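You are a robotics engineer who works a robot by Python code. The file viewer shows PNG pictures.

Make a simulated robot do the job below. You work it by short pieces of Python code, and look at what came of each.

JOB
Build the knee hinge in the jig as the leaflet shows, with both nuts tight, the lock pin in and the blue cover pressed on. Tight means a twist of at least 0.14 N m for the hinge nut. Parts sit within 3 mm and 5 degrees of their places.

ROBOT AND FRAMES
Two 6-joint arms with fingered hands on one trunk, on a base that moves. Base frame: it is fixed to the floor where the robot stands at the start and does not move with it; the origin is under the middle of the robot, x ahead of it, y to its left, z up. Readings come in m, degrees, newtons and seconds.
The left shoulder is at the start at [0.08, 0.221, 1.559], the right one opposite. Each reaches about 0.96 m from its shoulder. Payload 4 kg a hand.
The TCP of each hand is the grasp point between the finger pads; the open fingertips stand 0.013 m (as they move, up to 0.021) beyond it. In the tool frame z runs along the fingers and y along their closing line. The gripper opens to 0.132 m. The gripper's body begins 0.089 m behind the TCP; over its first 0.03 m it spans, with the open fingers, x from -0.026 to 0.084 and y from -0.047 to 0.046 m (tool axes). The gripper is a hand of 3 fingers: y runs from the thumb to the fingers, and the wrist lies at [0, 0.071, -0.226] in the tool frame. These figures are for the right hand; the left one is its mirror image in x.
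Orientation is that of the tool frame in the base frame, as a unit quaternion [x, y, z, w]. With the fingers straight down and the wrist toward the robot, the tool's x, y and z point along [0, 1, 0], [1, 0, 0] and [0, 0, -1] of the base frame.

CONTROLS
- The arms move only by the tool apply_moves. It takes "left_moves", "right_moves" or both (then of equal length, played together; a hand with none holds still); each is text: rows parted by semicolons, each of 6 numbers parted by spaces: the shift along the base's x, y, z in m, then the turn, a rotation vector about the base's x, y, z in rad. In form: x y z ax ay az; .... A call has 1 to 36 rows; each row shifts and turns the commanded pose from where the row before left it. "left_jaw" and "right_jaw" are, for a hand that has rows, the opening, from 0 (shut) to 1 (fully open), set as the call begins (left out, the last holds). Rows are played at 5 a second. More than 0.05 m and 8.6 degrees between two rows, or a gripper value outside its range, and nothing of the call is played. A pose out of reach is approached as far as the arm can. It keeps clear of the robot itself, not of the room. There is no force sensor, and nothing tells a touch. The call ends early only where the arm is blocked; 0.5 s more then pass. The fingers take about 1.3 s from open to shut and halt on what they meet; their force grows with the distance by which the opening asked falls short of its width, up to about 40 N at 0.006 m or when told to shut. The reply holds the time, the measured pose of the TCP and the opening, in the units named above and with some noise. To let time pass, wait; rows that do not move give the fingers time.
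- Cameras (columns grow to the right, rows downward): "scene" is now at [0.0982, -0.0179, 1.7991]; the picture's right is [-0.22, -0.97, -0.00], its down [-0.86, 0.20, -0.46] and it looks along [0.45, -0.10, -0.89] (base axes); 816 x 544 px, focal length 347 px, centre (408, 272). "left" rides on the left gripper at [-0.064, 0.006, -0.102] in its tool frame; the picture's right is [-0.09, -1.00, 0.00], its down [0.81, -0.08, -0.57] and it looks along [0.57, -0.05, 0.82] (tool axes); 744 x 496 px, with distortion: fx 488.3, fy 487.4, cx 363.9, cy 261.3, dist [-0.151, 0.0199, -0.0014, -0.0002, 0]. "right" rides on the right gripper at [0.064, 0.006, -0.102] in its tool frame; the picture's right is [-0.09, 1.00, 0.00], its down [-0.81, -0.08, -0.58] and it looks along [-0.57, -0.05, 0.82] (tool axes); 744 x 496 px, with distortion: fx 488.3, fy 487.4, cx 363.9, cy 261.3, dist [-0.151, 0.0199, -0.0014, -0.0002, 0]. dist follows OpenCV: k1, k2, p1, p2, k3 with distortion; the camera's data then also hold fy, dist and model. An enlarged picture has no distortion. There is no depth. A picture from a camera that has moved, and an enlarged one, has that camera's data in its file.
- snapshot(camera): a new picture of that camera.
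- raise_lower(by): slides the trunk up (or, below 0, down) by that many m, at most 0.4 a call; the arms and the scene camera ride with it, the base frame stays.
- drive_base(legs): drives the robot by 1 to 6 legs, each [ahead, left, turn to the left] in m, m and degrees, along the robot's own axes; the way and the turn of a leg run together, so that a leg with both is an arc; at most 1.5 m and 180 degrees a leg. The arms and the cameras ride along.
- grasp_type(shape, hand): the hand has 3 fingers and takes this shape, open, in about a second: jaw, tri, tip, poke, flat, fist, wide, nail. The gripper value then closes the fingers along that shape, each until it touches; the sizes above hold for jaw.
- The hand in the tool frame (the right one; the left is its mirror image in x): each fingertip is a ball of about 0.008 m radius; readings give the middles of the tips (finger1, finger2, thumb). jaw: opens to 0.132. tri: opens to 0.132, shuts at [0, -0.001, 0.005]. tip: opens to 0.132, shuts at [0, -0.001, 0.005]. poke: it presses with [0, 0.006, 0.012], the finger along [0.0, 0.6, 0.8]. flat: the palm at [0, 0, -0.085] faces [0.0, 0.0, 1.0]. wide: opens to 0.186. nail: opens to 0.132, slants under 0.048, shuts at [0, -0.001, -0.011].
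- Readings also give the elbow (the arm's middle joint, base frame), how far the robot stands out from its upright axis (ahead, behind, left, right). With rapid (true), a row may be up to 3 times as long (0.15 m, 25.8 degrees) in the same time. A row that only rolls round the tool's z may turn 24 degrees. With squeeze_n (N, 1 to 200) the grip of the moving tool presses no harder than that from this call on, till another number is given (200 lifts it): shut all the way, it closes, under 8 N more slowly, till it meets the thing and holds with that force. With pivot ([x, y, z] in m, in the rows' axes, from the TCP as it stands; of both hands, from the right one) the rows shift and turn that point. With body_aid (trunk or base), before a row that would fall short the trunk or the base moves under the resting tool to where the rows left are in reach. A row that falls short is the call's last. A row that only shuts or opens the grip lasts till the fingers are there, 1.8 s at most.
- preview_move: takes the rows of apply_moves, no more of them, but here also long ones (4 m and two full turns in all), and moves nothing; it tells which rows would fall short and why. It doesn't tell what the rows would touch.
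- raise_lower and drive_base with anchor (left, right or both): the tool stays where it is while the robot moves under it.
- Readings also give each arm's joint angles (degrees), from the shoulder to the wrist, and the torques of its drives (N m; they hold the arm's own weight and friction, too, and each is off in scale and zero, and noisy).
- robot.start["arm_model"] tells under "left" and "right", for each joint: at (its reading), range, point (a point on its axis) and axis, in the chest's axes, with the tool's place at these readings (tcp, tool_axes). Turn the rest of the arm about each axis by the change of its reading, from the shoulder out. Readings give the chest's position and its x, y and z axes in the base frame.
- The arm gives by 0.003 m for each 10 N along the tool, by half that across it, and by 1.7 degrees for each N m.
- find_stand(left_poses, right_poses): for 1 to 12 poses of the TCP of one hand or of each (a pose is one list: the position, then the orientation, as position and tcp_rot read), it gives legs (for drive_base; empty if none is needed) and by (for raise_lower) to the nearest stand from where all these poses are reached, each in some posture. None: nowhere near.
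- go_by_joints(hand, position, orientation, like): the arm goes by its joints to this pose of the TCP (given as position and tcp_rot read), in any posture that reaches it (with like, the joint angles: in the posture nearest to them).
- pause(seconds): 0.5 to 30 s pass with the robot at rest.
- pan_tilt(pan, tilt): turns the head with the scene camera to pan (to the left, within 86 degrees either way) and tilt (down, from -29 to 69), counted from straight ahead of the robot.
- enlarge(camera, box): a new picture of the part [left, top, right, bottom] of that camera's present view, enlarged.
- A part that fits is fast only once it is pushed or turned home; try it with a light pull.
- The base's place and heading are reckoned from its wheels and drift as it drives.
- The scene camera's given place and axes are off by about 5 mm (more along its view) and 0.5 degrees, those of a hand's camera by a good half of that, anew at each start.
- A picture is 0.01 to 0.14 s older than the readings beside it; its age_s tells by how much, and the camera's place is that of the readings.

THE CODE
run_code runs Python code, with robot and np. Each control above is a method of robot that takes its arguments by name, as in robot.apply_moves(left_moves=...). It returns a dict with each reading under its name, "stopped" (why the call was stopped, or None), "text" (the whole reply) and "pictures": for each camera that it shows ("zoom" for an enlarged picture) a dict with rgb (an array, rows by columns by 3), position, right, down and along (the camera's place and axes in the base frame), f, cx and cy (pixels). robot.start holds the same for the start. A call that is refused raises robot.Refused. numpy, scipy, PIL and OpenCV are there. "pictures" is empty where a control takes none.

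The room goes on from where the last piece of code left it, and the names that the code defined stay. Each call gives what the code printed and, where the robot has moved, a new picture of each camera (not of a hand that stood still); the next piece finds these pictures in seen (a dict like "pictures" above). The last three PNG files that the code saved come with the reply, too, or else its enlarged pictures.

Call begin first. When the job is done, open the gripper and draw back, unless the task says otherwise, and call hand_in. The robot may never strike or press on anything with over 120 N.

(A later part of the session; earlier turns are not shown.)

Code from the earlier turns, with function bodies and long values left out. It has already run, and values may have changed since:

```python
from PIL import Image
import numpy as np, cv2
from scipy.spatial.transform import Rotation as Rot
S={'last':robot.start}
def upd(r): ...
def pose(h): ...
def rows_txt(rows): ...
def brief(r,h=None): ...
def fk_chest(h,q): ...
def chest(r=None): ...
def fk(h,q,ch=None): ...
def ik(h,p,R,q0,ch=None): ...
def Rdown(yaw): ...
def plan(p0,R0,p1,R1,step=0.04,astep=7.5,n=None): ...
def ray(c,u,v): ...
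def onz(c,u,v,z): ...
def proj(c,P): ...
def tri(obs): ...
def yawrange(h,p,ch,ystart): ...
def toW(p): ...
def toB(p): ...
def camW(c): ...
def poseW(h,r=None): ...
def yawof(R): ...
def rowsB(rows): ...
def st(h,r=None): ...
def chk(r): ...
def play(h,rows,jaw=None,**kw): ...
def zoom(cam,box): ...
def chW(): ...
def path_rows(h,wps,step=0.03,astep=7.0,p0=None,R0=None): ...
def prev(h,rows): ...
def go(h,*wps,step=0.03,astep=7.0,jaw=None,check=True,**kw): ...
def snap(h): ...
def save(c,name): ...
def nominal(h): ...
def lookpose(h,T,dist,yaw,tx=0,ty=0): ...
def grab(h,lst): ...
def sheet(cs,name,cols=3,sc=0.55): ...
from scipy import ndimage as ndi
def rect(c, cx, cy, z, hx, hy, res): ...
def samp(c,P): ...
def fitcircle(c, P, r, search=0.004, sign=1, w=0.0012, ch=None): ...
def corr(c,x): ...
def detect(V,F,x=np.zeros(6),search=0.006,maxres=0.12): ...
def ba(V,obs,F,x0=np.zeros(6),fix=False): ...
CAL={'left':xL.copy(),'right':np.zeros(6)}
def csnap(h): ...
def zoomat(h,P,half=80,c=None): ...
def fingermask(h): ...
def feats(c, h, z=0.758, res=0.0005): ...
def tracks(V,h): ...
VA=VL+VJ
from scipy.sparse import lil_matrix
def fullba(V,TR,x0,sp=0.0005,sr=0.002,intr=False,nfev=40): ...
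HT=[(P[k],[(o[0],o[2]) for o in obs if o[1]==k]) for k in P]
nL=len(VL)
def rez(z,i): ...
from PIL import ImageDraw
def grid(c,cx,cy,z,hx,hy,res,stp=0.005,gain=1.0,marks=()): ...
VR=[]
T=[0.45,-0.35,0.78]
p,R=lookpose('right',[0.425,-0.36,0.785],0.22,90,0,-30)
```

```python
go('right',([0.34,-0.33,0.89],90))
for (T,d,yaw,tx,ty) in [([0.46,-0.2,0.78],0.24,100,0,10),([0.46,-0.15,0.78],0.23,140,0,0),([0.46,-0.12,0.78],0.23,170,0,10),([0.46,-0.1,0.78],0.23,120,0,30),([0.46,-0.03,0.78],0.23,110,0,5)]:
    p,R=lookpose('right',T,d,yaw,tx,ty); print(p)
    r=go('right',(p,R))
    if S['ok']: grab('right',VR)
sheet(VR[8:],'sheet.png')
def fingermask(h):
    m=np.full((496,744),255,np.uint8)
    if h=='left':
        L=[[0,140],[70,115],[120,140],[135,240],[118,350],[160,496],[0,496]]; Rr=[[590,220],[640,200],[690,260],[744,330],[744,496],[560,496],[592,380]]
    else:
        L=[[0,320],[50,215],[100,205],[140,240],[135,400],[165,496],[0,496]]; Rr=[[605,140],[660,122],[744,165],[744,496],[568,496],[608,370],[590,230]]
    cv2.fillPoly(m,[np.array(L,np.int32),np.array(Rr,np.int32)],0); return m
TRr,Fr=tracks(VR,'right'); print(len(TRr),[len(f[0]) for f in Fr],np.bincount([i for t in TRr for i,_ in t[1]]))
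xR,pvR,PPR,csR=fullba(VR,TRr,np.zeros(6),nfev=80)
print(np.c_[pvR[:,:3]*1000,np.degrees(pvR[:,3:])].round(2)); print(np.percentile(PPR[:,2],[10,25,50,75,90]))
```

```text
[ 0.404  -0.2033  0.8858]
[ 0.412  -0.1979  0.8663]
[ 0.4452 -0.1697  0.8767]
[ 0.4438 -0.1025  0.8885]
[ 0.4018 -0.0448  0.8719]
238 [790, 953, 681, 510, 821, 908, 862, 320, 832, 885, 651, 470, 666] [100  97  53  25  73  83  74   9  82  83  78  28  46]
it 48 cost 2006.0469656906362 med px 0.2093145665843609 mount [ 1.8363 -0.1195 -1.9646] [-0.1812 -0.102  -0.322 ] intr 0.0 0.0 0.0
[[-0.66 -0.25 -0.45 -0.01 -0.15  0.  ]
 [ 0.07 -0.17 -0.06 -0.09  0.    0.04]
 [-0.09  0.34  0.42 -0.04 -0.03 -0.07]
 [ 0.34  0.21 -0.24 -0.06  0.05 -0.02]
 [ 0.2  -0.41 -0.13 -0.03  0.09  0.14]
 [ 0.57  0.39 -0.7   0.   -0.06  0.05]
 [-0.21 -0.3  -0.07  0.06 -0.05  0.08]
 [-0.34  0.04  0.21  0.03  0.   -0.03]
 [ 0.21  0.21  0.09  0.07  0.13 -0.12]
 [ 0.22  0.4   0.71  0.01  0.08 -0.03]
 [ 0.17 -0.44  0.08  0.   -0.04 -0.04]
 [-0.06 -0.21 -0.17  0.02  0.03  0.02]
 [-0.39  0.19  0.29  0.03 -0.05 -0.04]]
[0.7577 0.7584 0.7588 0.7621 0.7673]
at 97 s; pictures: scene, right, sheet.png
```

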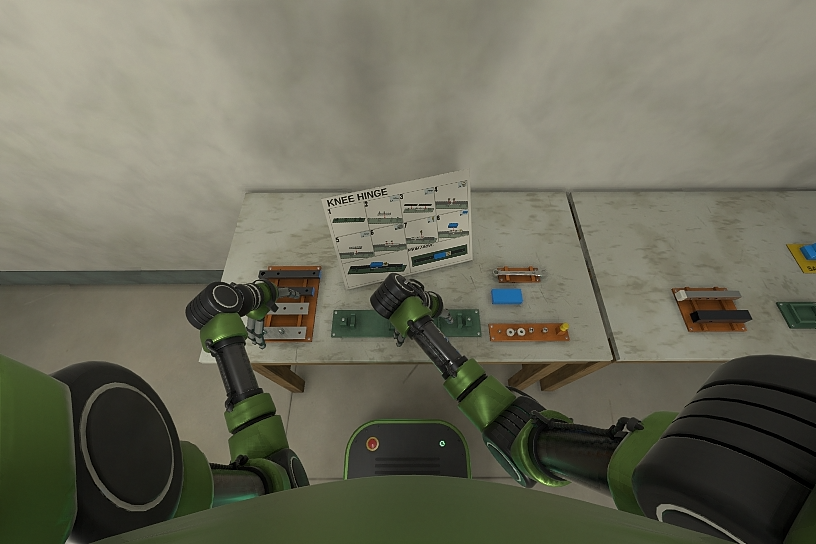

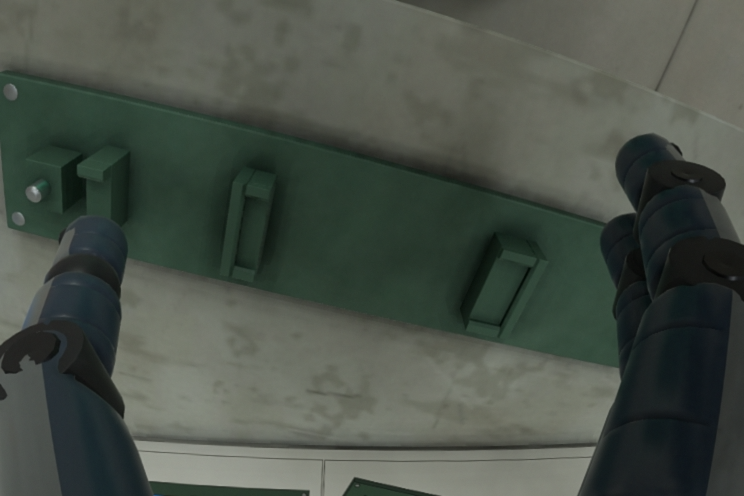

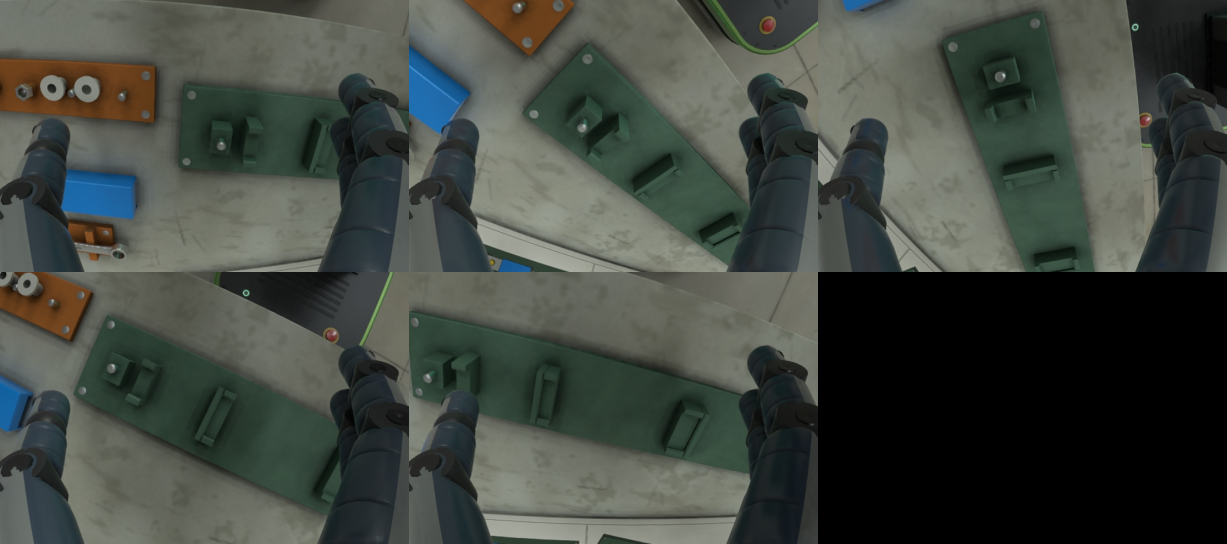

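```python
CAL['right']=xR.copy()
import scipy.sparse as sp_
from scipy.sparse.linalg import spsolve
from scipy.optimize._numdiff import approx_derivative, group_columns
def match_tracks(Fs,maxd=0.005,thr=180):
    par={}
    def find(a):
        while par.setdefault(a,a)!=a: a=par[a]
        return a
    from scipy.spatial import cKDTree
    trees=[cKDTree(f[0][:,:2]) for f in Fs]
    for i in range(len(Fs)):
        for j in range(i+1,len(Fs)):
            A,B=Fs[i],Fs[j]; nb=trees[i].query_ball_tree(trees[j],maxd); best={}
            for a,l in enumerate(nb):
                if not l or A[3][a]>=25: continue
                d=np.linalg.norm(B[2][l]-A[2][a],axis=1); k=d.argmin()
                if d[k]<thr and (l[k] not in best or best[l[k]][0]>d[k]): best[l[k]]=(d[k],a)
            for b,(d,a) in best.items(): par[find((i,a))]=find((j,b))
    G={}
    for k in list(par): G.setdefault(find(k),[]).append(k)
    out=[]; sn=set()
    for g in G.values():
        if len(g)>=3 and len({i for i,_ in g})==len(g):
            g=sorted(g); key=tuple(np.round(Fs[g[0][0]][1][g[0][1]],2))
            if key in sn: continue
            sn.add(key); out.append((np.mean([Fs[i][0][a] for i,a in g],0),[(i,Fs[i][1][a]) for i,a in g],np.mean([Fs[i][2][a] for i,a in g],0)))
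    return out
def jointba(V,TR,sp=0.0004,sr=0.0015,nfev=80):
    n=len(V); K=12
    oi=np.array([i for t in TR for i,_ in t[1]]); oj=np.array([j for j,t in enumerate(TR) for _ in t[1]]); ouv=np.array([uv for t in TR for _,uv in t[1]])
    def cams(z): return [corr(corr(c,z[:6] if c['hand']=='left' else z[6:12]),z[K+6*i:K+6+6*i]) for i,c in enumerate(V)]
    def raw(z):
        P=z[K+6*n:].reshape(-1,3); r=np.zeros((len(oi),2))
        for i,c in enumerate(cams(z)):
            k=oi==i
            if k.any(): r[k]=proj(c,P[oj[k]])-ouv[k]
        return r/0.3
    sm=np.array(([0.003]*3+[0.006]*3)*2)
    def f(z,w): return np.r_[(raw(z)*w[:,None]).ravel(),(z[K:K+6*n].reshape(n,6)/np.array([sp]*3+[sr]*3)).ravel(),z[:K]/sm]
    z=np.r_[CAL['left'],CAL['right'],np.zeros(6*n),np.concatenate([t[0] for t in TR])]
    N=len(oi); J=lil_matrix((2*N+6*n+K,len(z)),dtype=int)
    for k in range(N):
        J[2*k:2*k+2,:K]=1; J[2*k:2*k+2,K+6*oi[k]:K+6+6*oi[k]]=1; J[2*k:2*k+2,K+6*n+3*oj[k]:K+3+6*n+3*oj[k]]=1
    for k in range(6*n): J[2*N+k,K+k]=1
    for k in range(K): J[2*N+6*n+k,k]=1
    J=J.tocsc(); gr=group_columns(J)
    for it in range(nfev):
        s2=max(2,200*0.6**it); a2=(raw(z)**2).sum(1); w=1/np.sqrt(1+a2/s2); r=f(z,w)
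        A=approx_derivative(lambda y:f(y,w),z,method='2-point',abs_step=1e-7,f0=r,sparsity=(J,gr))
        dz=-spsolve((A.T@A).tocsc()+1e3*sp_.identity(len(z),format='csc'),A.T@r); z=z+dz
        if it>12 and np.abs(dz[:K+6*n]).max()<3e-6: break
    print('it',it,'med px',np.median(np.linalg.norm(raw(z),axis=1))*0.3)
    for k in (0,6): print('mount',z[k:k+3]*1000,np.degrees(z[k+3:k+6]))
    e=np.linalg.norm(raw(z),axis=1)*0.3; pe=np.array([np.median(e[oj==j]) for j in range(len(TR))])
    return z[:6],z[6:12],z[K:K+6*n].reshape(n,6),z[K+6*n:].reshape(-1,3),cams(z),pe
VALL=VA+VR
FA=[feats(c,c['hand'],z=0.76) for c in VALL]
TRA=match_tracks(FA); print(len(TRA),sum(1 for t in TRA if t[1][0][0]<len(VA)<=t[1][-1][0]))
xl,xr,pvA,PA,csA,peA=jointba(VALL,TRA+HT)
print(np.c_[pvA[:,:3]*1000,np.degrees(pvA[:,3:])].round(2))
for lo,hi in [(0.2,0.6),(0,0.2),(-0.2,0),(-0.6,-0.2)]:
    k=(PA[:,1]>lo)&(PA[:,1]<hi)&(abs(PA[:,2]-0.76)<0.003); print(lo,hi,k.sum(),np.median(PA[k,2]))
print(PA[len(TRA):])
```

```text
592 146
it 33 med px 0.21316497354323047
mount [-0.6169  1.2336 -1.8579] [-0.4239  0.149   0.0246]
mount [ 1.2359 -0.5584 -2.0465] [-0.2341 -0.1004 -0.3389]
[[ 0.29  0.06 -0.73 -0.02  0.07  0.06]
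 [-0.14 -0.01  0.56  0.    0.06 -0.02]
 [ 0.    0.19  0.6  -0.05  0.02 -0.06]
 [ 0.27  0.08  0.17 -0.02  0.05 -0.1 ]
 [ 0.2  -0.46 -0.38  0.03  0.09 -0.08]
 [ 0.79 -0.2   0.12 -0.11 -0.04 -0.03]
 [ 0.43  0.6   0.07  0.04  0.06  0.04]
 [ 0.06  0.78 -0.05 -0.09 -0.11  0.1 ]
 [-0.42 -0.54 -0.38  0.    0.04 -0.03]
 [ 0.17  0.37 -0.37 -0.01  0.03  0.08]
 [-0.02  0.13  0.44 -0.05 -0.03  0.06]
 [-0.39 -0.37 -0.04  0.07 -0.04 -0.06]
 [-0.12  0.21  0.18  0.02 -0.02 -0.04]
 [-0.17  0.27 -0.17  0.01 -0.04  0.03]
 [-0.17 -0.34 -0.01  0.04 -0.01 -0.04]
 [-0.34 -0.8  -0.38  0.12 -0.09  0.02]
 [-0.46  0.07  0.34 -0.01 -0.02  0.06]
 [-0.61 -0.19 -0.27 -0.07 -0.13 -0.02]
 [ 0.24  0.17 -0.18 -0.08  0.05  0.04]
 [-0.03  0.22  0.49 -0.03  0.01 -0.03]
 [ 0.36  0.17  0.15 -0.04  0.06  0.  ]
 [-0.17 -0.34  0.03  0.05  0.07 -0.09]
 [ 0.57  0.54 -0.39 -0.06 -0.01  0.03]
 [-0.26  0.12 -0.06  0.02 -0.05  0.1 ]
 [-0.    0.07 -0.17 -0.03  0.02 -0.01]
 [ 0.47 -0.13  0.18  0.    0.05 -0.03]
 [ 0.58  0.25  0.3  -0.    0.05  0.01]
 [ 0.46 -0.6  -0.5   0.08  0.04 -0.02]
 [-0.42 -0.6   0.29  0.08 -0.04  0.03]
 [-1.19  0.3   0.09  0.05 -0.12 -0.02]]
0.2 0.6 117 0.7604120743872423
0 0.2 74 0.7601892169124768
-0.2 0 126 0.7600108854217973
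-0.6 -0.2 99 0.7598411640044581
[[0.4988 0.4114 0.7826]
 [0.4988 0.3645 0.7825]
 [0.4987 0.3145 0.7824]
 [0.4231 0.3101 0.7823]
 [0.5531 0.4134 0.7945]
 [0.5515 0.3025 0.7944]
 [0.6102 0.3988 0.7946]
 [0.6105 0.2879 0.7944]
 [0.5537 0.4604 0.7948]
 [0.6099 0.4457 0.7945]]
at 97 s; pictures: none, as the robot has not moved
```

```python
CAL['left']=xl.copy(); CAL['right']=xr.copy()
good=peA[:len(TRA)]<0.5
MAP=dict(P=PA[:len(TRA)][good],D=np.array([t[2] for t in TRA])[good])
import pickle; pickle.dump((CAL,MAP),open('cal.pkl','wb'))
cR=csA[len(VA):]; cJ=csA[nL:len(VA)]
def circ3(cs,P,r,sign=1,search=0.003,ch=None,its=2,verb=False):
    P=np.array(P,float)
    for it in range(its):
        ob=[]; rs=[]
        for c in cs:
            u,v=proj(c,P); H,W=c['rgb'].shape[:2]
            if not(20<u<W-20 and 20<v<H-20): continue
            Q,rr,res=fitcircle(c,P,r,search if it==0 else 0.001,sign,ch=ch)
            if res<0.12 and abs(rr-r)<0.001: ob.append((c,*proj(c,Q))); rs.append(rr)
        P,e=tri(ob)
        if max(e)>0.5 and len(ob)>3: P,e=tri([o for o,x in zip(ob,e) if x<max(e)])
    return P,round(float(np.median(rs)),5),e
print(circ3(cR[:9],[0.418,-0.298,0.785],0.0105,-1,0.005,[0,0.3,0.7])); print(circ3(cR[:9],[0.418,-0.33,0.785],0.0105,-1,0.005,[0,0.3,0.7]))
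save(np.vstack([grid(cR[i],0.425,-0.35,0.786,0.03,0.13,0.0002,gain=1.5,stp=0.01) for i in (3,2,6)]),'a.png')
save(np.vstack([grid(cR[i],0.57,-0.34,0.78,0.07,0.1,0.0003,gain=1.5,stp=0.01) for i in (0,6)]),'b.png')
save(np.vstack([grid(c,0.455,y,0.7872,0.04,0.12,0.0002,gain=1.8,stp=0.01) for c,y in ((cJ[1],0.12),(cJ[6],-0.03),(cR[11],-0.11))]),'c.png')
```

```text
(array([ 0.4189, -0.2981,  0.7855]), 0.01112, [0.15, 0.03, 0.18, 0.37, 0.15])
(array([ 0.4199, -0.3297,  0.7855]), 0.01106, [0.1, 0.06, 0.14, 0.1])
at 97 s; pictures: a.png, b.png, c.png
```

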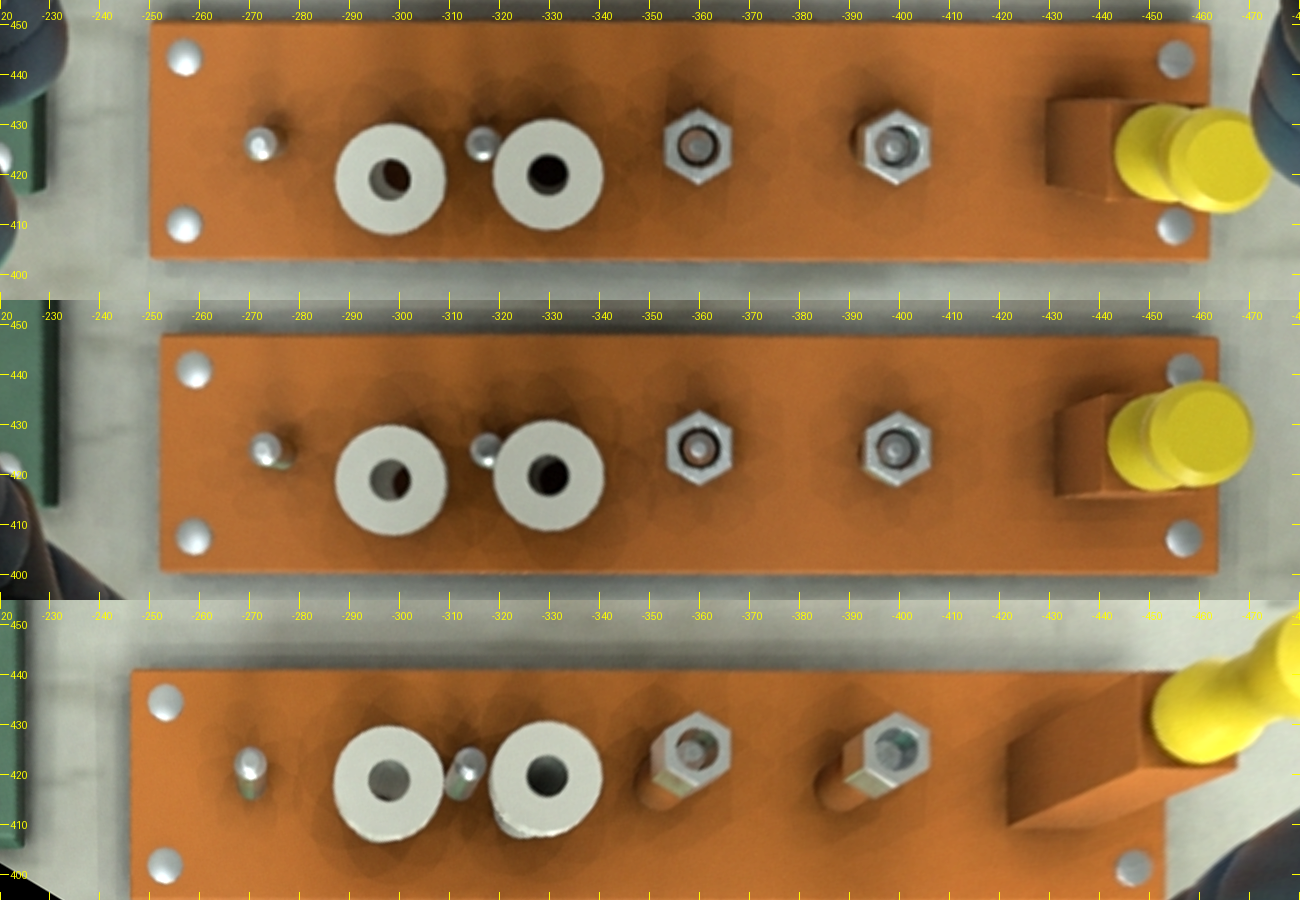

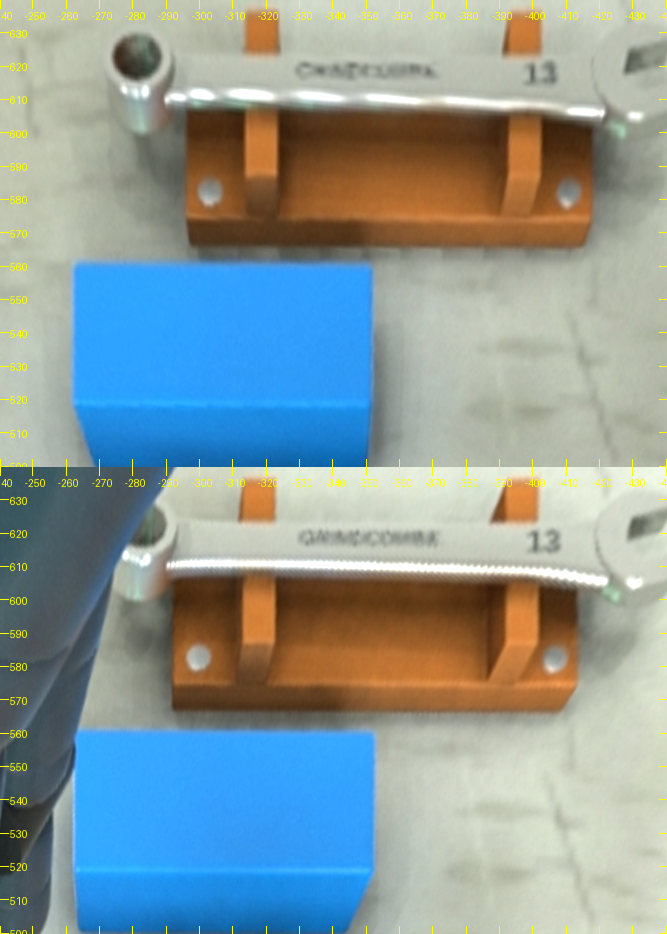

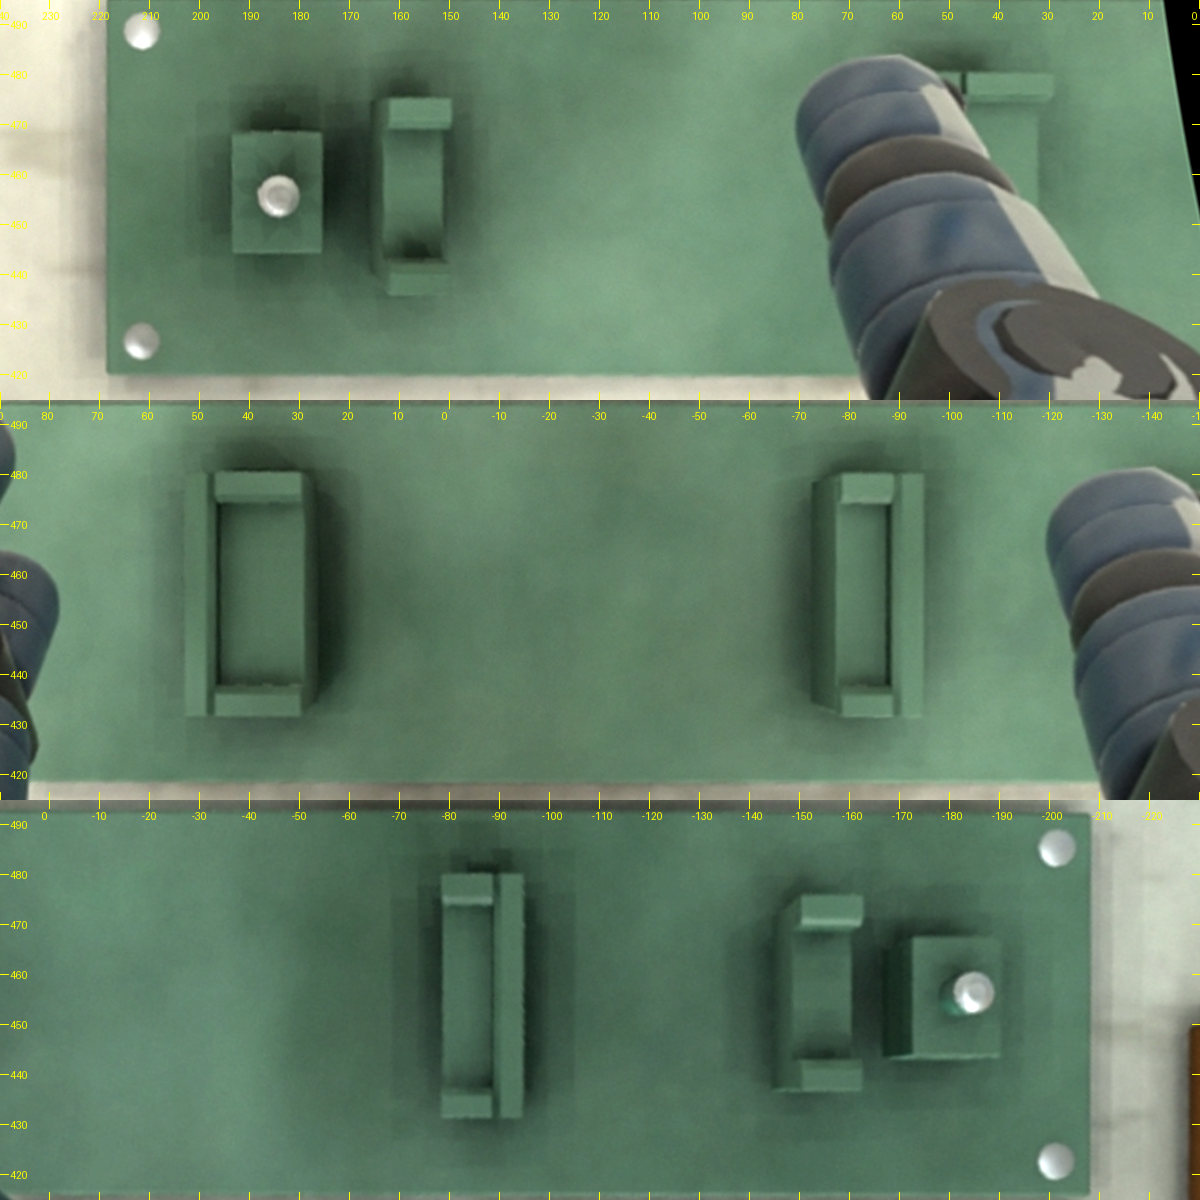

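```python
go('right',([0.33,-0.3,0.9],110))
r=upd(robot.raise_lower(by=0.05)); chk(r)
go('left',([0.4235,0.359,0.87],150),([0.4235,0.359,0.87],75),([0.4235,0.359,0.87],0)); st('left')
def jaw(h,w,**kw):
    r=upd(robot.apply_moves(**{h+'_moves':'0 0 0 0 0 0',h+'_jaw':float(np.clip(w/0.132,0,1))},**kw)); chk(r); return r
for w in (0.08,0.05,0.036,0.024,0.05):
    r=jaw('left',w); print(w,r['left_width'],r['left_fingertips'],poseW('left')[0])
```

```text
NOT MOVED (from row 0): left hand would fall short: row 19, 20, 21, 22, 23, 24, 25, 26 (row 19: joint 5 at its end (1 is at the shoulder); short by 0.001 m and 5.0 degrees; no clear posture reaches the last pose from here; it does with the base 0.0 m ahead and -0.1 to the left; it does with the tool turned by [6.0, -14.0, 0.0] degrees about the base axes; with body_aid the robot looks for a place from which the rows are in reach)
left fingertips at the last pose, as now bent (base frame): [[0.762, 0.147, 0.865], [0.771, 0.169, 0.865], [0.628, 0.213, 0.866]]
left p [0.4194 0.3299 0.96  ] yaw 150.2 z [ 0.004  0.001 -1.   ] w 0.1319 q [27.9, -10.8, 0.0, 107.6, 34.2, -75.3, 119.9] t 100.3
0.08 0.0807 [[-0.0118, 0.0477, 0.0055], [0.0117, 0.0478, 0.0047], [0.0006, -0.0487, 0.0042]] [0.4188 0.3299 0.9602]
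0.05 0.0487 [[-0.0119, 0.0319, 0.0045], [0.0121, 0.0318, 0.0052], [-0.0002, -0.0341, 0.0038]] [0.4189 0.3298 0.9603]
0.036 0.0362 [[-0.012, 0.0249, 0.0046], [0.0114, 0.0251, 0.005], [-0.0002, -0.0272, 0.004]] [0.4188 0.3297 0.9603]
0.024 0.0237 [[-0.0123, 0.0175, 0.0039], [0.0112, 0.0173, 0.0045], [-0.0002, -0.018, 0.0032]] [0.4188 0.3297 0.9603]
0.05 0.0498 [[-0.0115, 0.0328, 0.0051], [0.0115, 0.0332, 0.005], [-0.0002, -0.0344, 0.004]] [0.4188 0.3297 0.9603]
at 107 s; pictures: scene, right, left
```

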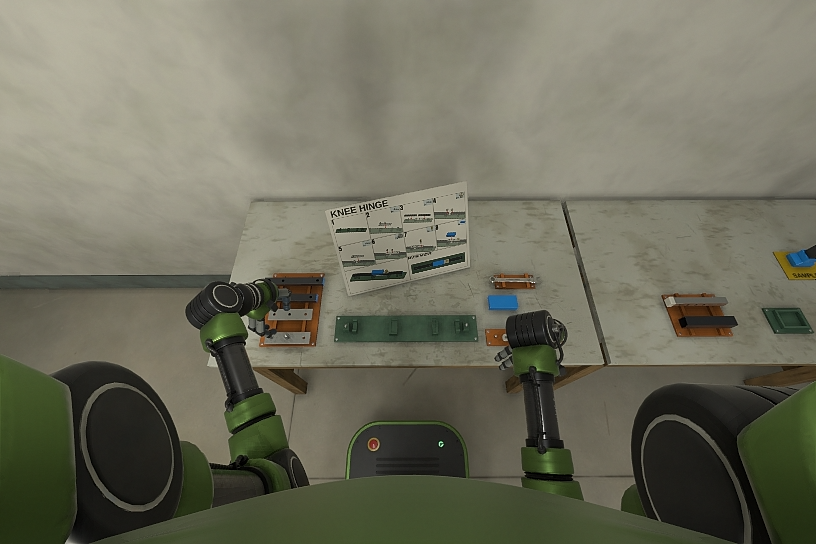

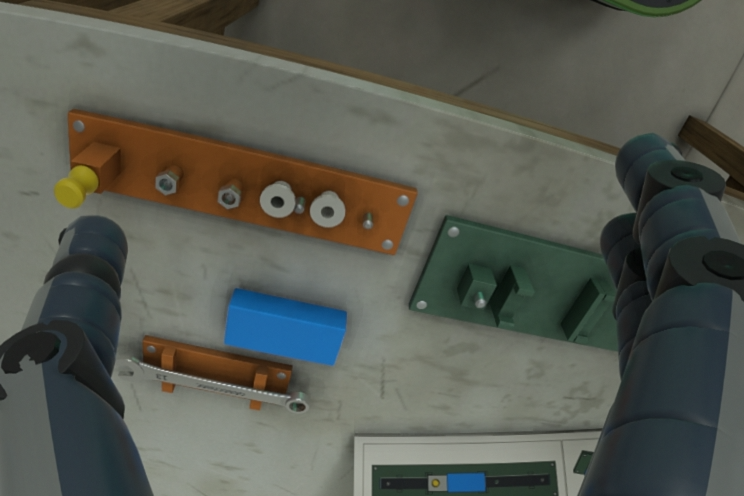

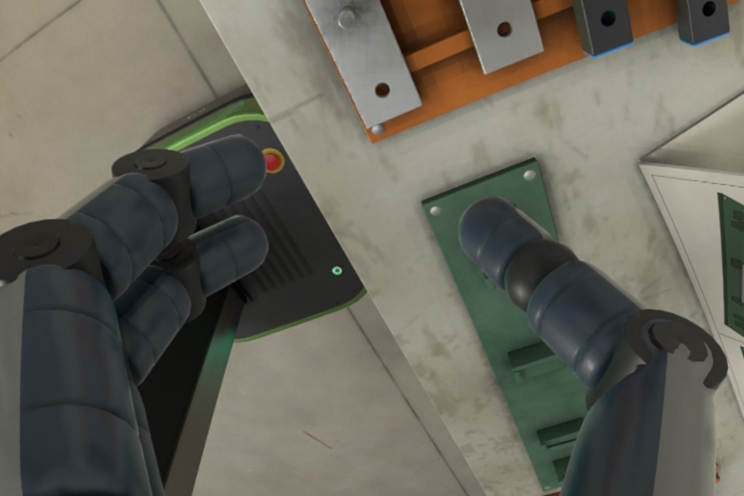

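```python
def camT(h,c=None,r=None):
    # calibrated camera in the tool frame
    r=r or upd(robot.pause(seconds=0.5)); c=c or csnap(h); p,R=poseW(h,r); d=dict(c)
    d['position']=R.T@(c['position']-p)
    for k in ('right','down','along'): d[k]=R.T@c[k]
    return d
def onplane(c,u,v,n,d0):
    o,d=ray(c,u,v); n=np.array(n,float); return o+d*(d0-o@n)/(d@n)
cT=camT('left'); print(cT['position'])
for uv in [(237,168),(165,185),(45,270)]: print('f1',onplane(cT,*uv,[1,0,0],-0.012))
for uv in [(240,243),(183,275)]: print('f2',onplane(cT,*uv,[1,0,0],0.012))
for uv in [(492,230),(540,278),(660,370)]: print('th',onplane(cT,*uv,[1,0,0],0))
print(proj(cT,np.array(S['last']['left_fingertips'])))
def seed(h,yaw,p):
    az=np.degrees(np.arctan2(p[1]-(0.221 if h=='left' else -0.221),p[0]-0.08)); rel=(yaw-az+180)%360-180
    return [az*(1 if h=='left' else -1),20,0,60,35*np.sin(np.radians(rel)),-90,rel]
def band(h,x,y,yaw):
    ok=[]
    for dz in np.arange(0.5,0.86,0.01):
        q,e=ik(h,np.array([x,y,1.559-dz]),Rdown(yaw),seed(h,yaw,[x,y]),(np.array([0.002,0,1.559]),np.eye(3)))
        if e<3e-4: ok.append(dz)
    return (round(min(ok),2),round(max(ok),2)) if ok else None
for n,x,y in [('stud',0.423,0.359),('top',0.499,0.36),('bar1',0.553,0.38),('bar2',0.61,0.365),('jigL',0.456,0.105),('jigM',0.456,-0.021),('jigR',0.456,-0.105),('mid',0.456,0.22)]:
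    print(n,'chest above TCP: yaw0',band('left',x,y,0),'yaw180',band('left',x,y,179.9))
```

```text
[-0.064   0.0048 -0.1036]
f1 [-0.012   0.0308  0.0043]
f1 [-0.012   0.0449 -0.0069]
f1 [-0.012   0.0555 -0.0404]
f2 [0.012  0.0319 0.0073]
f2 [ 0.012   0.0431 -0.0087]
th [ 0.     -0.0351  0.0048]
th [ 0.     -0.0424 -0.0152]
th [ 0.     -0.0598 -0.0433]
[[229.8415 167.9835]
 [233.4311 245.86  ]
 [490.2546 230.6681]]
stud chest above TCP: yaw0 (np.float64(0.7), np.float64(0.79)) yaw180 (np.float64(0.5), np.float64(0.85))
top chest above TCP: yaw0 (np.float64(0.67), np.float64(0.73)) yaw180 (np.float64(0.5), np.float64(0.84))
bar1 chest above TCP: yaw0 (np.float64(0.63), np.float64(0.67)) yaw180 (np.float64(0.5), np.float64(0.8))
bar2 chest above TCP: yaw0 (np.float64(0.58), np.float64(0.59)) yaw180 (np.float64(0.5), np.float64(0.76))
jigL chest above TCP: yaw0 (np.float64(0.7), np.float64(0.77)) yaw180 (np.float64(0.5), np.float64(0.85))
jigM chest above TCP: yaw0 (np.float64(0.66), np.float64(0.73)) yaw180 (np.float64(0.5), np.float64(0.83))
jigR chest above TCP: yaw0 (np.float64(0.61), np.float64(0.68)) yaw180 (np.float64(0.5), np.float64(0.78))
mid chest above TCP: yaw0 (np.float64(0.71), np.float64(0.79)) yaw180 None
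at 107 s; pictures: scene
```

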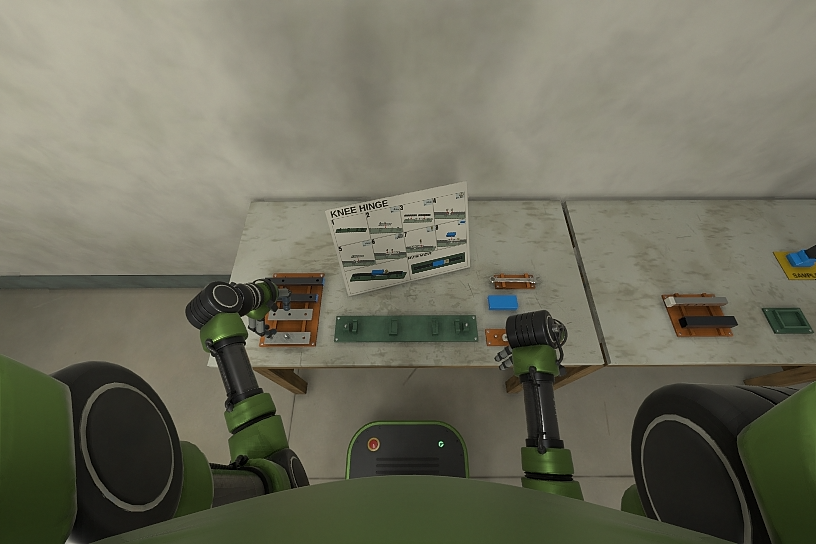

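```python
def cz(): return S['last']['chest position'][2]
def trunk(by,anchor=None):
    kw={'anchor':anchor} if anchor else {}
    r=upd(robot.raise_lower(by=float(by),**kw)); S['ok']=chk(r); return r
go('right',([0.31,-0.33,0.99],110))
trunk(0.02); print(cz())
go('left',([0.4235,0.359,0.855],150),([0.4235,0.359,0.855],75),([0.4235,0.359,0.855],0)); st('left')
```

```text
1.5785
left p [0.4217 0.3583 0.8561] yaw -0.4 z [ 0.003  0.005 -1.   ] w 0.05 q [18.6, 12.1, 0.0, 60.9, -12.9, -110.8, -19.0] t 115.3
at 115 s; pictures: scene, right, left
```

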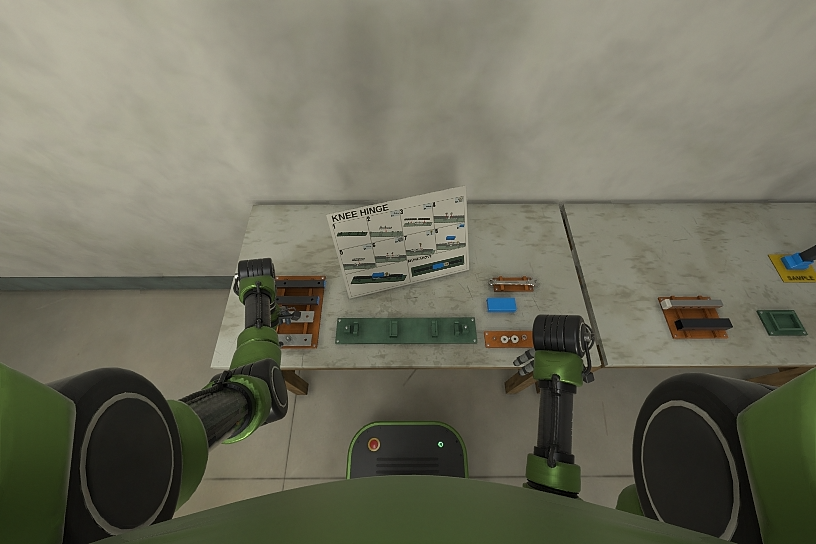

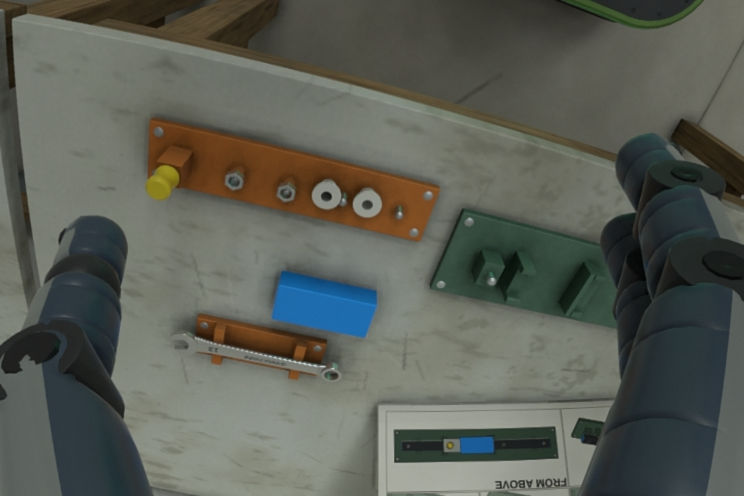

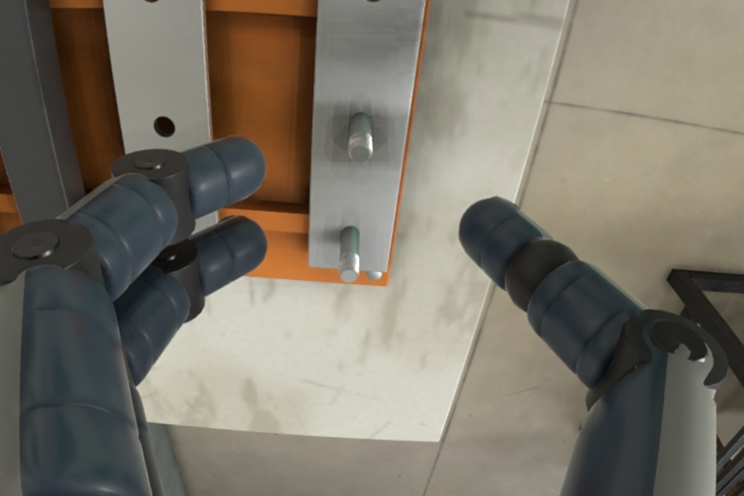

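```python
def perr(h,p,R):
    if np.isscalar(R): R=Rdown(R)
    p0,R0=poseW(h); return np.array(p)-p0,Rot.from_matrix(R@R0.T).as_rotvec()
def fine(h,p,R,tol=0.0004,atol=0.2,n=3,verb=True):
    for i in range(n):
        upd(robot.pause(seconds=0.5)); d,a=perr(h,p,R)
        if np.linalg.norm(d)<tol and np.degrees(np.linalg.norm(a))<atol: break
        if np.linalg.norm(d)>0.01 or np.linalg.norm(a)>0.06: print('fine: too far',d,a); S['ok']=False; return
        play(h,[np.r_[d,a]])
    else:
        upd(robot.pause(seconds=0.5)); d,a=perr(h,p,R)
    if verb: print('err mm',(d*1000).round(2),'deg',np.degrees(a).round(2),'it',i)
def draw(c,polys,name=None,col=(255,0,0),gain=1.0):
    im=Image.fromarray(np.clip(np.asarray(c['rgb'])*float(gain),0,255).astype(np.uint8)); d=ImageDraw.Draw(im)
    for Pl in polys:
        uv=proj(c,np.array(Pl)); d.line([tuple(x) for x in uv],fill=col)
    if name: im.save(name)
    return np.asarray(im)
def circle(P,r,n=40):
    t=np.linspace(0,2*np.pi,n); return np.array(P)+np.c_[r*np.cos(t),r*np.sin(t),0*t]
def box2(cx,cy,z,hx,hy,yaw=0,n=12):
    Rz=Rot.from_euler('z',yaw,degrees=True).as_matrix(); cs_=[(1,1),(1,-1),(-1,-1),(-1,1),(1,1)]; out=[]
    for a,b in zip(cs_[:-1],cs_[1:]):
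        for t in np.linspace(0,1,n): out.append([hx*(a[0]+(b[0]-a[0])*t),hy*(a[1]+(b[1]-a[1])*t),0])
    return np.array(out)@Rz.T+[cx,cy,z]
fine('left',[0.4238,0.361,0.855],0)
go('left',([0.4238,0.361,0.825],0),step=0.01)
trunk(-0.02)
fine('left',[0.4238,0.361,0.805],0)
c=csnap('left'); draw(c,[box2(0.4233,0.3596,0.7824,0.018,0.0675),circle([0.4231,0.3101,0.7824],0.0042)],'a.png'); st('left')
```

```text
err mm [-1.19  1.12 -0.1 ] deg [0.32 0.06 0.2 ] it 2
err mm [ 0.13  0.78 -0.1 ] deg [-0.1  -0.35  0.2 ] it 2
left p [0.4237 0.3602 0.8051] yaw -0.2 z [-0.006  0.002 -1.   ] w 0.05 q [18.8, 16.2, 0.0, 49.1, -12.4, -103.6, -17.5] t 125.2
at 125 s; pictures: scene, right, left, a.png
```

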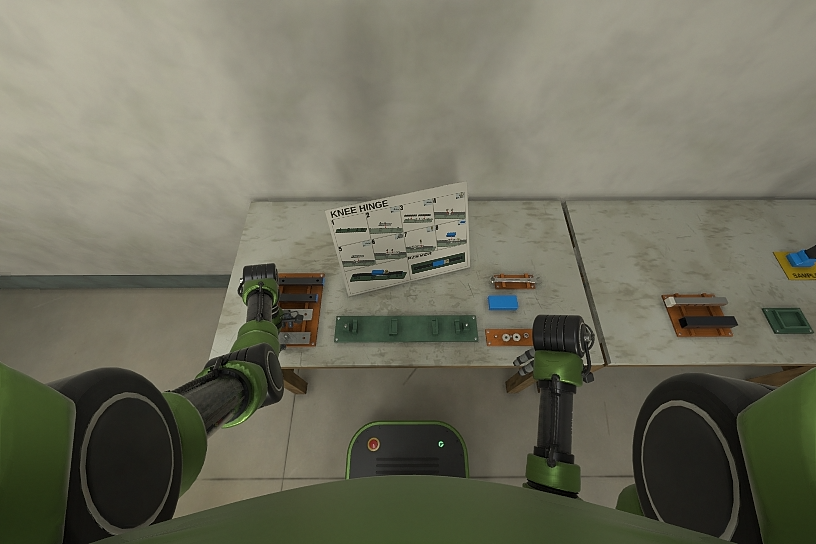

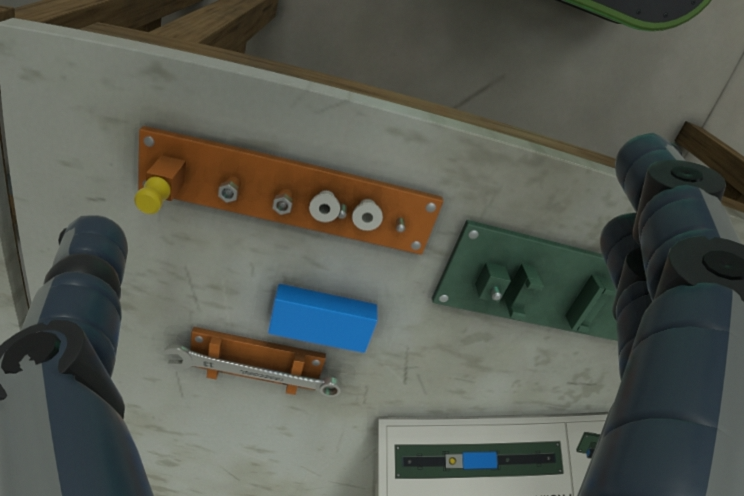

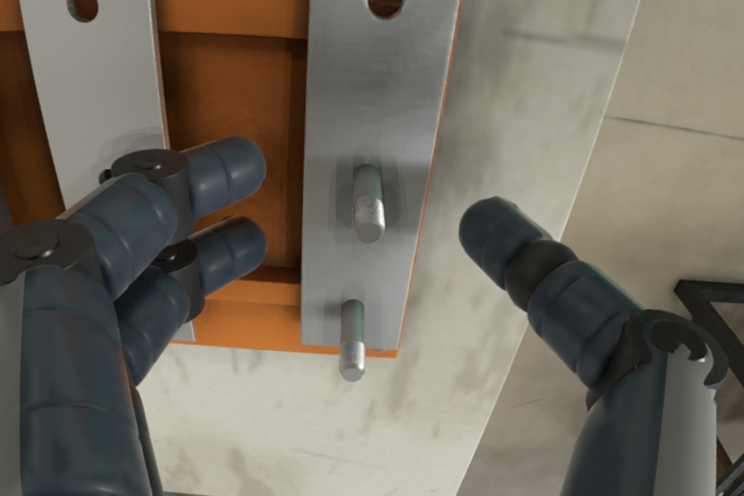

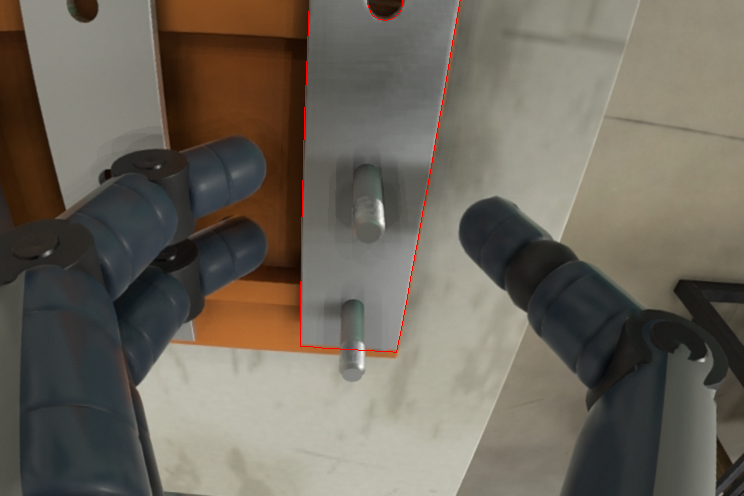

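```python
def step_test(h,seq):
    r=upd(robot.pause(seconds=0.5)); p0,R0=poseW(h); cum=np.zeros(6)
    for s in seq:
        s=np.array(s,float); row=np.r_[s[:3]/1000,np.radians(s[3:])]; cum+=s
        r=play(h,[row]); p1,R1=poseW(h); r=upd(robot.pause(seconds=0.5)); p,R=poseW(h)
        print(s,'cum',cum,'| at once',((p1-p0)*1000).round(1),'| after',((p-p0)*1000).round(1),np.degrees(Rot.from_matrix(R@R0.T).as_rotvec()).round(2),r[h+'_joint angles'],round(r['time'],1))
Z=[0]*6
step_test('left',[Z,Z,[0,0.5,0,0,0,0],[0,0.5,0,0,0,0],[0,0.5,0,0,0,0],[0,0.5,0,0,0,0],[0,-0.5,0,0,0,0],[0,-0.5,0,0,0,0],[0,-0.5,0,0,0,0],[0,-0.5,0,0,0,0],[0.5,0,0,0,0,0],[0.5,0,0,0,0,0],[0.5,0,0,0,0,0],[-1.5,0,0,0,0,0],[0,0,1,0,0,0],[0,0,1,0,0,0],[0,0,-1,0,0,0],[0,0,-1,0,0,0],[0,0,0,0,0,0.4],[0,0,0,0,0,-0.4]])
```

```text
[0. 0. 0. 0. 0. 0.] cum [0. 0. 0. 0. 0. 0.] | at once [0. 0. 0.] | after [0. 0. 0.] [0. 0. 0.] [18.8, 16.2, 0.0, 49.1, -12.4, -103.6, -17.5] 126.4
[0. 0. 0. 0. 0. 0.] cum [0. 0. 0. 0. 0. 0.] | at once [0. 0. 0.] | after [0. 0. 0.] [0. 0. 0.] [18.8, 16.2, 0.0, 49.1, -12.4, -103.6, -17.5] 127.2
[0.  0.5 0.  0.  0.  0. ] cum [0.  0.5 0.  0.  0.  0. ] | at once [ 0.6 -0.3 -0.7] | after [ 0.7 -0.1 -0.8] [0. 0. 0.] [18.8, 16.3, 0.0, 48.9, -12.5, -103.4, -17.5] 128.2
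[0.  0.5 0.  0.  0.  0. ] cum [0. 1. 0. 0. 0. 0.] | at once [ 0.8 -0.  -0.7] | after [ 0.6  0.2 -0.5] [0. 0. 0.] [18.9, 16.2, 0.0, 49.0, -12.5, -103.5, -17.5] 129.0
[0.  0.5 0.  0.  0.  0. ] cum [0.  1.5 0.  0.  0.  0. ] | at once [ 0.6  0.2 -0.5] | after [ 1.6  0.4 -1.5] [0. 0. 0.] [18.9, 16.2, 0.0, 49.1, -12.5, -103.6, -17.6] 129.8
[0.  0.5 0.  0.  0.  0. ] cum [0. 2. 0. 0. 0. 0.] | at once [-0.8  2.4 -0.1] | after [-1.1  2.2  0.2] [0. 0. 0.] [19.1, 16.2, 0.0, 49.0, -12.6, -103.5, -17.7] 131.1
[ 0.  -0.5  0.   0.   0.   0. ] cum [0.  1.5 0.  0.  0.  0. ] | at once [1.  1.8 0.8] | after [1.  1.6 0.9] [0. 0. 0.] [19.0, 16.1, 0.0, 49.2, -12.6, -103.6, -17.6] 132.2
[ 0.  -0.5  0.   0.   0.   0. ] cum [0. 1. 0. 0. 0. 0.] | at once [1.  1.6 0.9] | after [1.  1.7 0.9] [0. 0. 0.] [19.0, 16.1, 0.0, 49.2, -12.6, -103.6, -17.6] 132.9
[ 0.  -0.5  0.   0.   0.   0. ] cum [0.  0.5 0.  0.  0.  0. ] | at once [-0.6  0.6  0. ] | after [-0.5  0.5  0. ] [0. 0. 0.] [18.8, 16.2, 0.0, 49.0, -12.4, -103.5, -17.4] 134.2
[ 0.  -0.5  0.   0.   0.   0. ] cum [0. 0. 0. 0. 0. 0.] | at once [-0.5  0.5  0. ] | after [-0.5  0.5  0. ] [0. 0. 0.] [18.8, 16.2, 0.0, 49.0, -12.4, -103.5, -17.4] 134.9
[0.5 0.  0.  0.  0.  0. ] cum [0.5 0.  0.  0.  0.  0. ] | at once [-0.5  0.5  0. ] | after [-0.5  0.5  0. ] [0. 0. 0.] [18.8, 16.2, 0.0, 49.0, -12.4, -103.5, -17.4] 135.7
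[0.5 0.  0.  0.  0.  0. ] cum [1. 0. 0. 0. 0. 0.] | at once [ 1.1  1.3 -1.4] | after [ 0.9  0.  -0.7] [0. 0. 0.] [18.7, 16.4, 0.0, 48.7, -12.4, -103.4, -17.3] 137.0
[0.5 0.  0.  0.  0.  0. ] cum [1.5 0.  0.  0.  0.  0. ] | at once [ 0.9  0.  -0.7] | after [ 0.9  0.1 -0.7] [0. 0. 0.] [18.7, 16.4, 0.0, 48.7, -12.4, -103.4, -17.3] 137.8
[-1.5  0.   0.   0.   0.   0. ] cum [0. 0. 0. 0. 0. 0.] | at once [ 0.8  0.1 -0.7] | after [0.7 0.5 0. ] [0. 0. 0.] [18.8, 16.1, 0.0, 49.1, -12.4, -103.6, -17.4] 138.6
[0. 0. 1. 0. 0. 0.] cum [0. 0. 1. 0. 0. 0.] | at once [0.5 0.5 0. ] | after [0.5 0.5 0.1] [0. 0. 0.] [18.8, 16.1, 0.0, 49.1, -12.4, -103.6, -17.4] 139.4
[0. 0. 1. 0. 0. 0.] cum [0. 0. 2. 0. 0. 0.] | at once [ 0.7 -0.6  2.3] | after [ 0.9 -0.5  2.4] [0. 0. 0.] [18.7, 16.1, 0.0, 49.6, -12.4, -103.9, -17.4] 140.7
[ 0.  0. -1.  0.  0.  0.] cum [0. 0. 1. 0. 0. 0.] | at once [ 0.8 -0.3  1.8] | after [1.2 0.8 0.9] [0. 0. 0.] [18.7, 16.1, 0.0, 49.3, -12.4, -103.8, -17.4] 141.7
[ 0.  0. -1.  0.  0.  0.] cum [0. 0. 0. 0. 0. 0.] | at once [1.1 1.  0.4] | after [1.  0.2 0.4] [0. 0. 0.] [18.8, 16.2, 0.0, 49.0, -12.4, -103.6, -17.4] 142.6
[0.  0.  0.  0.  0.  0.4] cum [0.  0.  0.  0.  0.  0.4] | at once [ 0.8 -0.3  0.1] | after [ 0.7 -0.2  0.1] [ 0.09 -0.48  0.51] [18.9, 15.8, 0.0, 49.7, -12.1, -103.5, -17.1] 143.7
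[ 0.   0.   0.   0.   0.  -0.4] cum [0. 0. 0. 0. 0. 0.] | at once [ 1.1 -0.4 -0.8] | after [ 1.3 -0.6 -0.9] [-0.01 -0.41 -0.  ] [18.8, 15.9, 0.0, 49.5, -12.3, -103.3, -17.4] 144.7
at 145 s; pictures: scene
```

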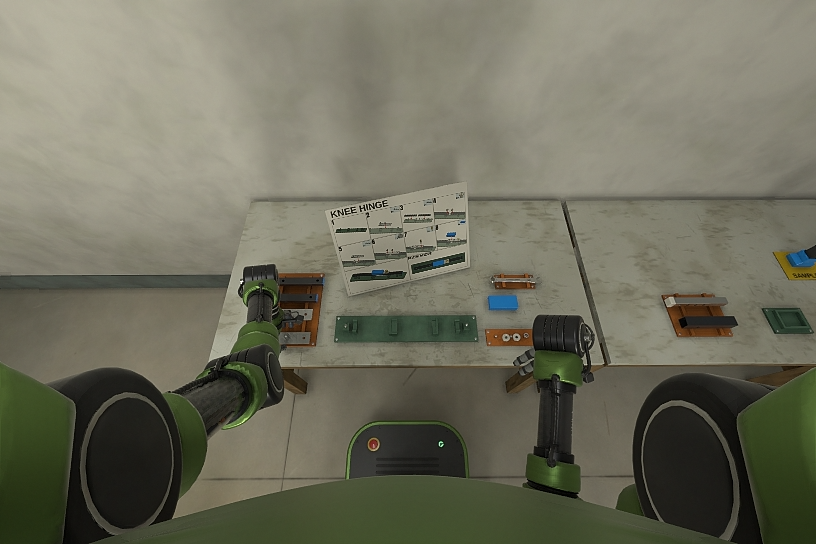

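```python
def edges_fit(c,segs,w=0.002,n=25):
    # segs: list of (P0,P1,normal,sign); returns measured 3D edge points (on the same plane) and strengths
    out=[]
    for P0,P1,nrm,sg in segs:
        t=np.linspace(0,1,n)[:,None]; B=np.array(P0)*(1-t)+np.array(P1)*t; s=np.linspace(-w,w,81); nrm=np.array(nrm,float)
        v=samp(c,B[:,None,:]+s[None,:,None]*nrm); dv=ndi.gaussian_filter1d(v,3,axis=1,order=1)
        m=np.linalg.norm(dv,axis=2) if sg==0 else sg*dv.mean(2)
        k=m[:,3:-3].argmax(1)+3; out.append((B,s[k],m[np.arange(n),k]))
    return out
c_ref=csnap('left')
def plate_meas():
    c=csnap('left'); d=dict(c_ref); d['rgb']=c['rgb']; d.pop('gray',None)
    Q,rr,res=fitcircle(d,[0.4988,0.3145,0.7824],0.0042,0.003)
    e=edges_fit(d,[([0.4413,0.32,0.7824],[0.4413,0.35,0.7824],[1,0,0],0),([0.4413,0.385,0.7824],[0.4413,0.42,0.7824],[1,0,0],0),([0.408,0.4271,0.7824],[0.438,0.4271,0.7824],[0,1,0],0)],0.004)
    a=[-np.median(x[1])*1000 for x in e]
    # prediction from the reading
    pr=[]
    for P,k in (([0.4413,0.335,0.7824],0),([0.4413,0.4025,0.7824],0),([0.423,0.4271,0.7824],1)):
        pr.append(-(onz(c_ref,*proj(c,np.array(P)),0.7824)-P)[k]*1000)
    return np.round(a,2),np.round(pr,2)
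cum=np.zeros(3)
for s in [[0,0,0]]+[[0.5,0,0]]*5+[[-0.5,0,0]]*5+[[0,0.5,0]]*4+[[0,-0.5,0]]*4:
    play('left',[np.r_[np.array(s)/1000,0,0,0]]); upd(robot.pause(seconds=0.5)); cum+=s
    a,pr=plate_meas(); print('cmd',cum,'seen',a,'read',pr)
```

```text
cmd [0. 0. 0.] seen [-0.6 -0.7 -0.5] read [ 0.   -0.01 -0.02]
cmd [0.5 0.  0. ] seen [0.3 0.2 0.1] read [0.17 0.14 3.27]
cmd [1. 0. 0.] seen [1.2 1.2 0.6] read [1.24 1.26 4.01]
cmd [1.5 0.  0. ] seen [1.2 1.1 0.5] read [1.15 1.16 3.97]
cmd [2. 0. 0.] seen [1.2 1.1 0.5] read [1.14 1.15 3.96]
cmd [2.5 0.  0. ] seen [2.1 2.  1.1] read [2.83 2.89 2.77]
cmd [2. 0. 0.] seen [2.1 2.  1. ] read [2.73 2.79 2.73]
cmd [1.5 0.  0. ] seen [2.1 2.  1. ] read [2.73 2.79 2.72]
cmd [1. 0. 0.] seen [1.  0.9 0.6] read [0.95 0.98 3.26]
cmd [0.5 0.  0. ] seen [1.  0.9 0.6] read [0.96 0.98 3.26]
cmd [0. 0. 0.] seen [-0.1 -0.2  1.1] read [0.35 0.37 3.11]
cmd [0.  0.5 0. ] seen [-0.1 -0.1  1.1] read [0.37 0.39 3.2 ]
cmd [0. 1. 0.] seen [-0.4 -0.4  1.2] read [0.08 0.11 3.24]
cmd [0.  1.5 0. ] seen [-0.5 -0.6  1.1] read [-0.03 -0.01  3.18]
cmd [0. 2. 0.] seen [-0.5 -0.6  2.6] read [0.65 0.66 6.73]
cmd [0.  1.5 0. ] seen [-0.6 -0.7  2.5] read [0.64 0.64 6.73]
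cmd [0. 1. 0.] seen [-0.8 -0.9  1. ] read [0.05 0.08 2.45]
cmd [0.  0.5 0. ] seen [-0.8 -0.9  1. ] read [0.06 0.09 2.46]
cmd [0. 0. 0.] seen [-1.  -1.   0.6] read [-0.59 -0.63  1.93]
at 162 s; pictures: scene
```

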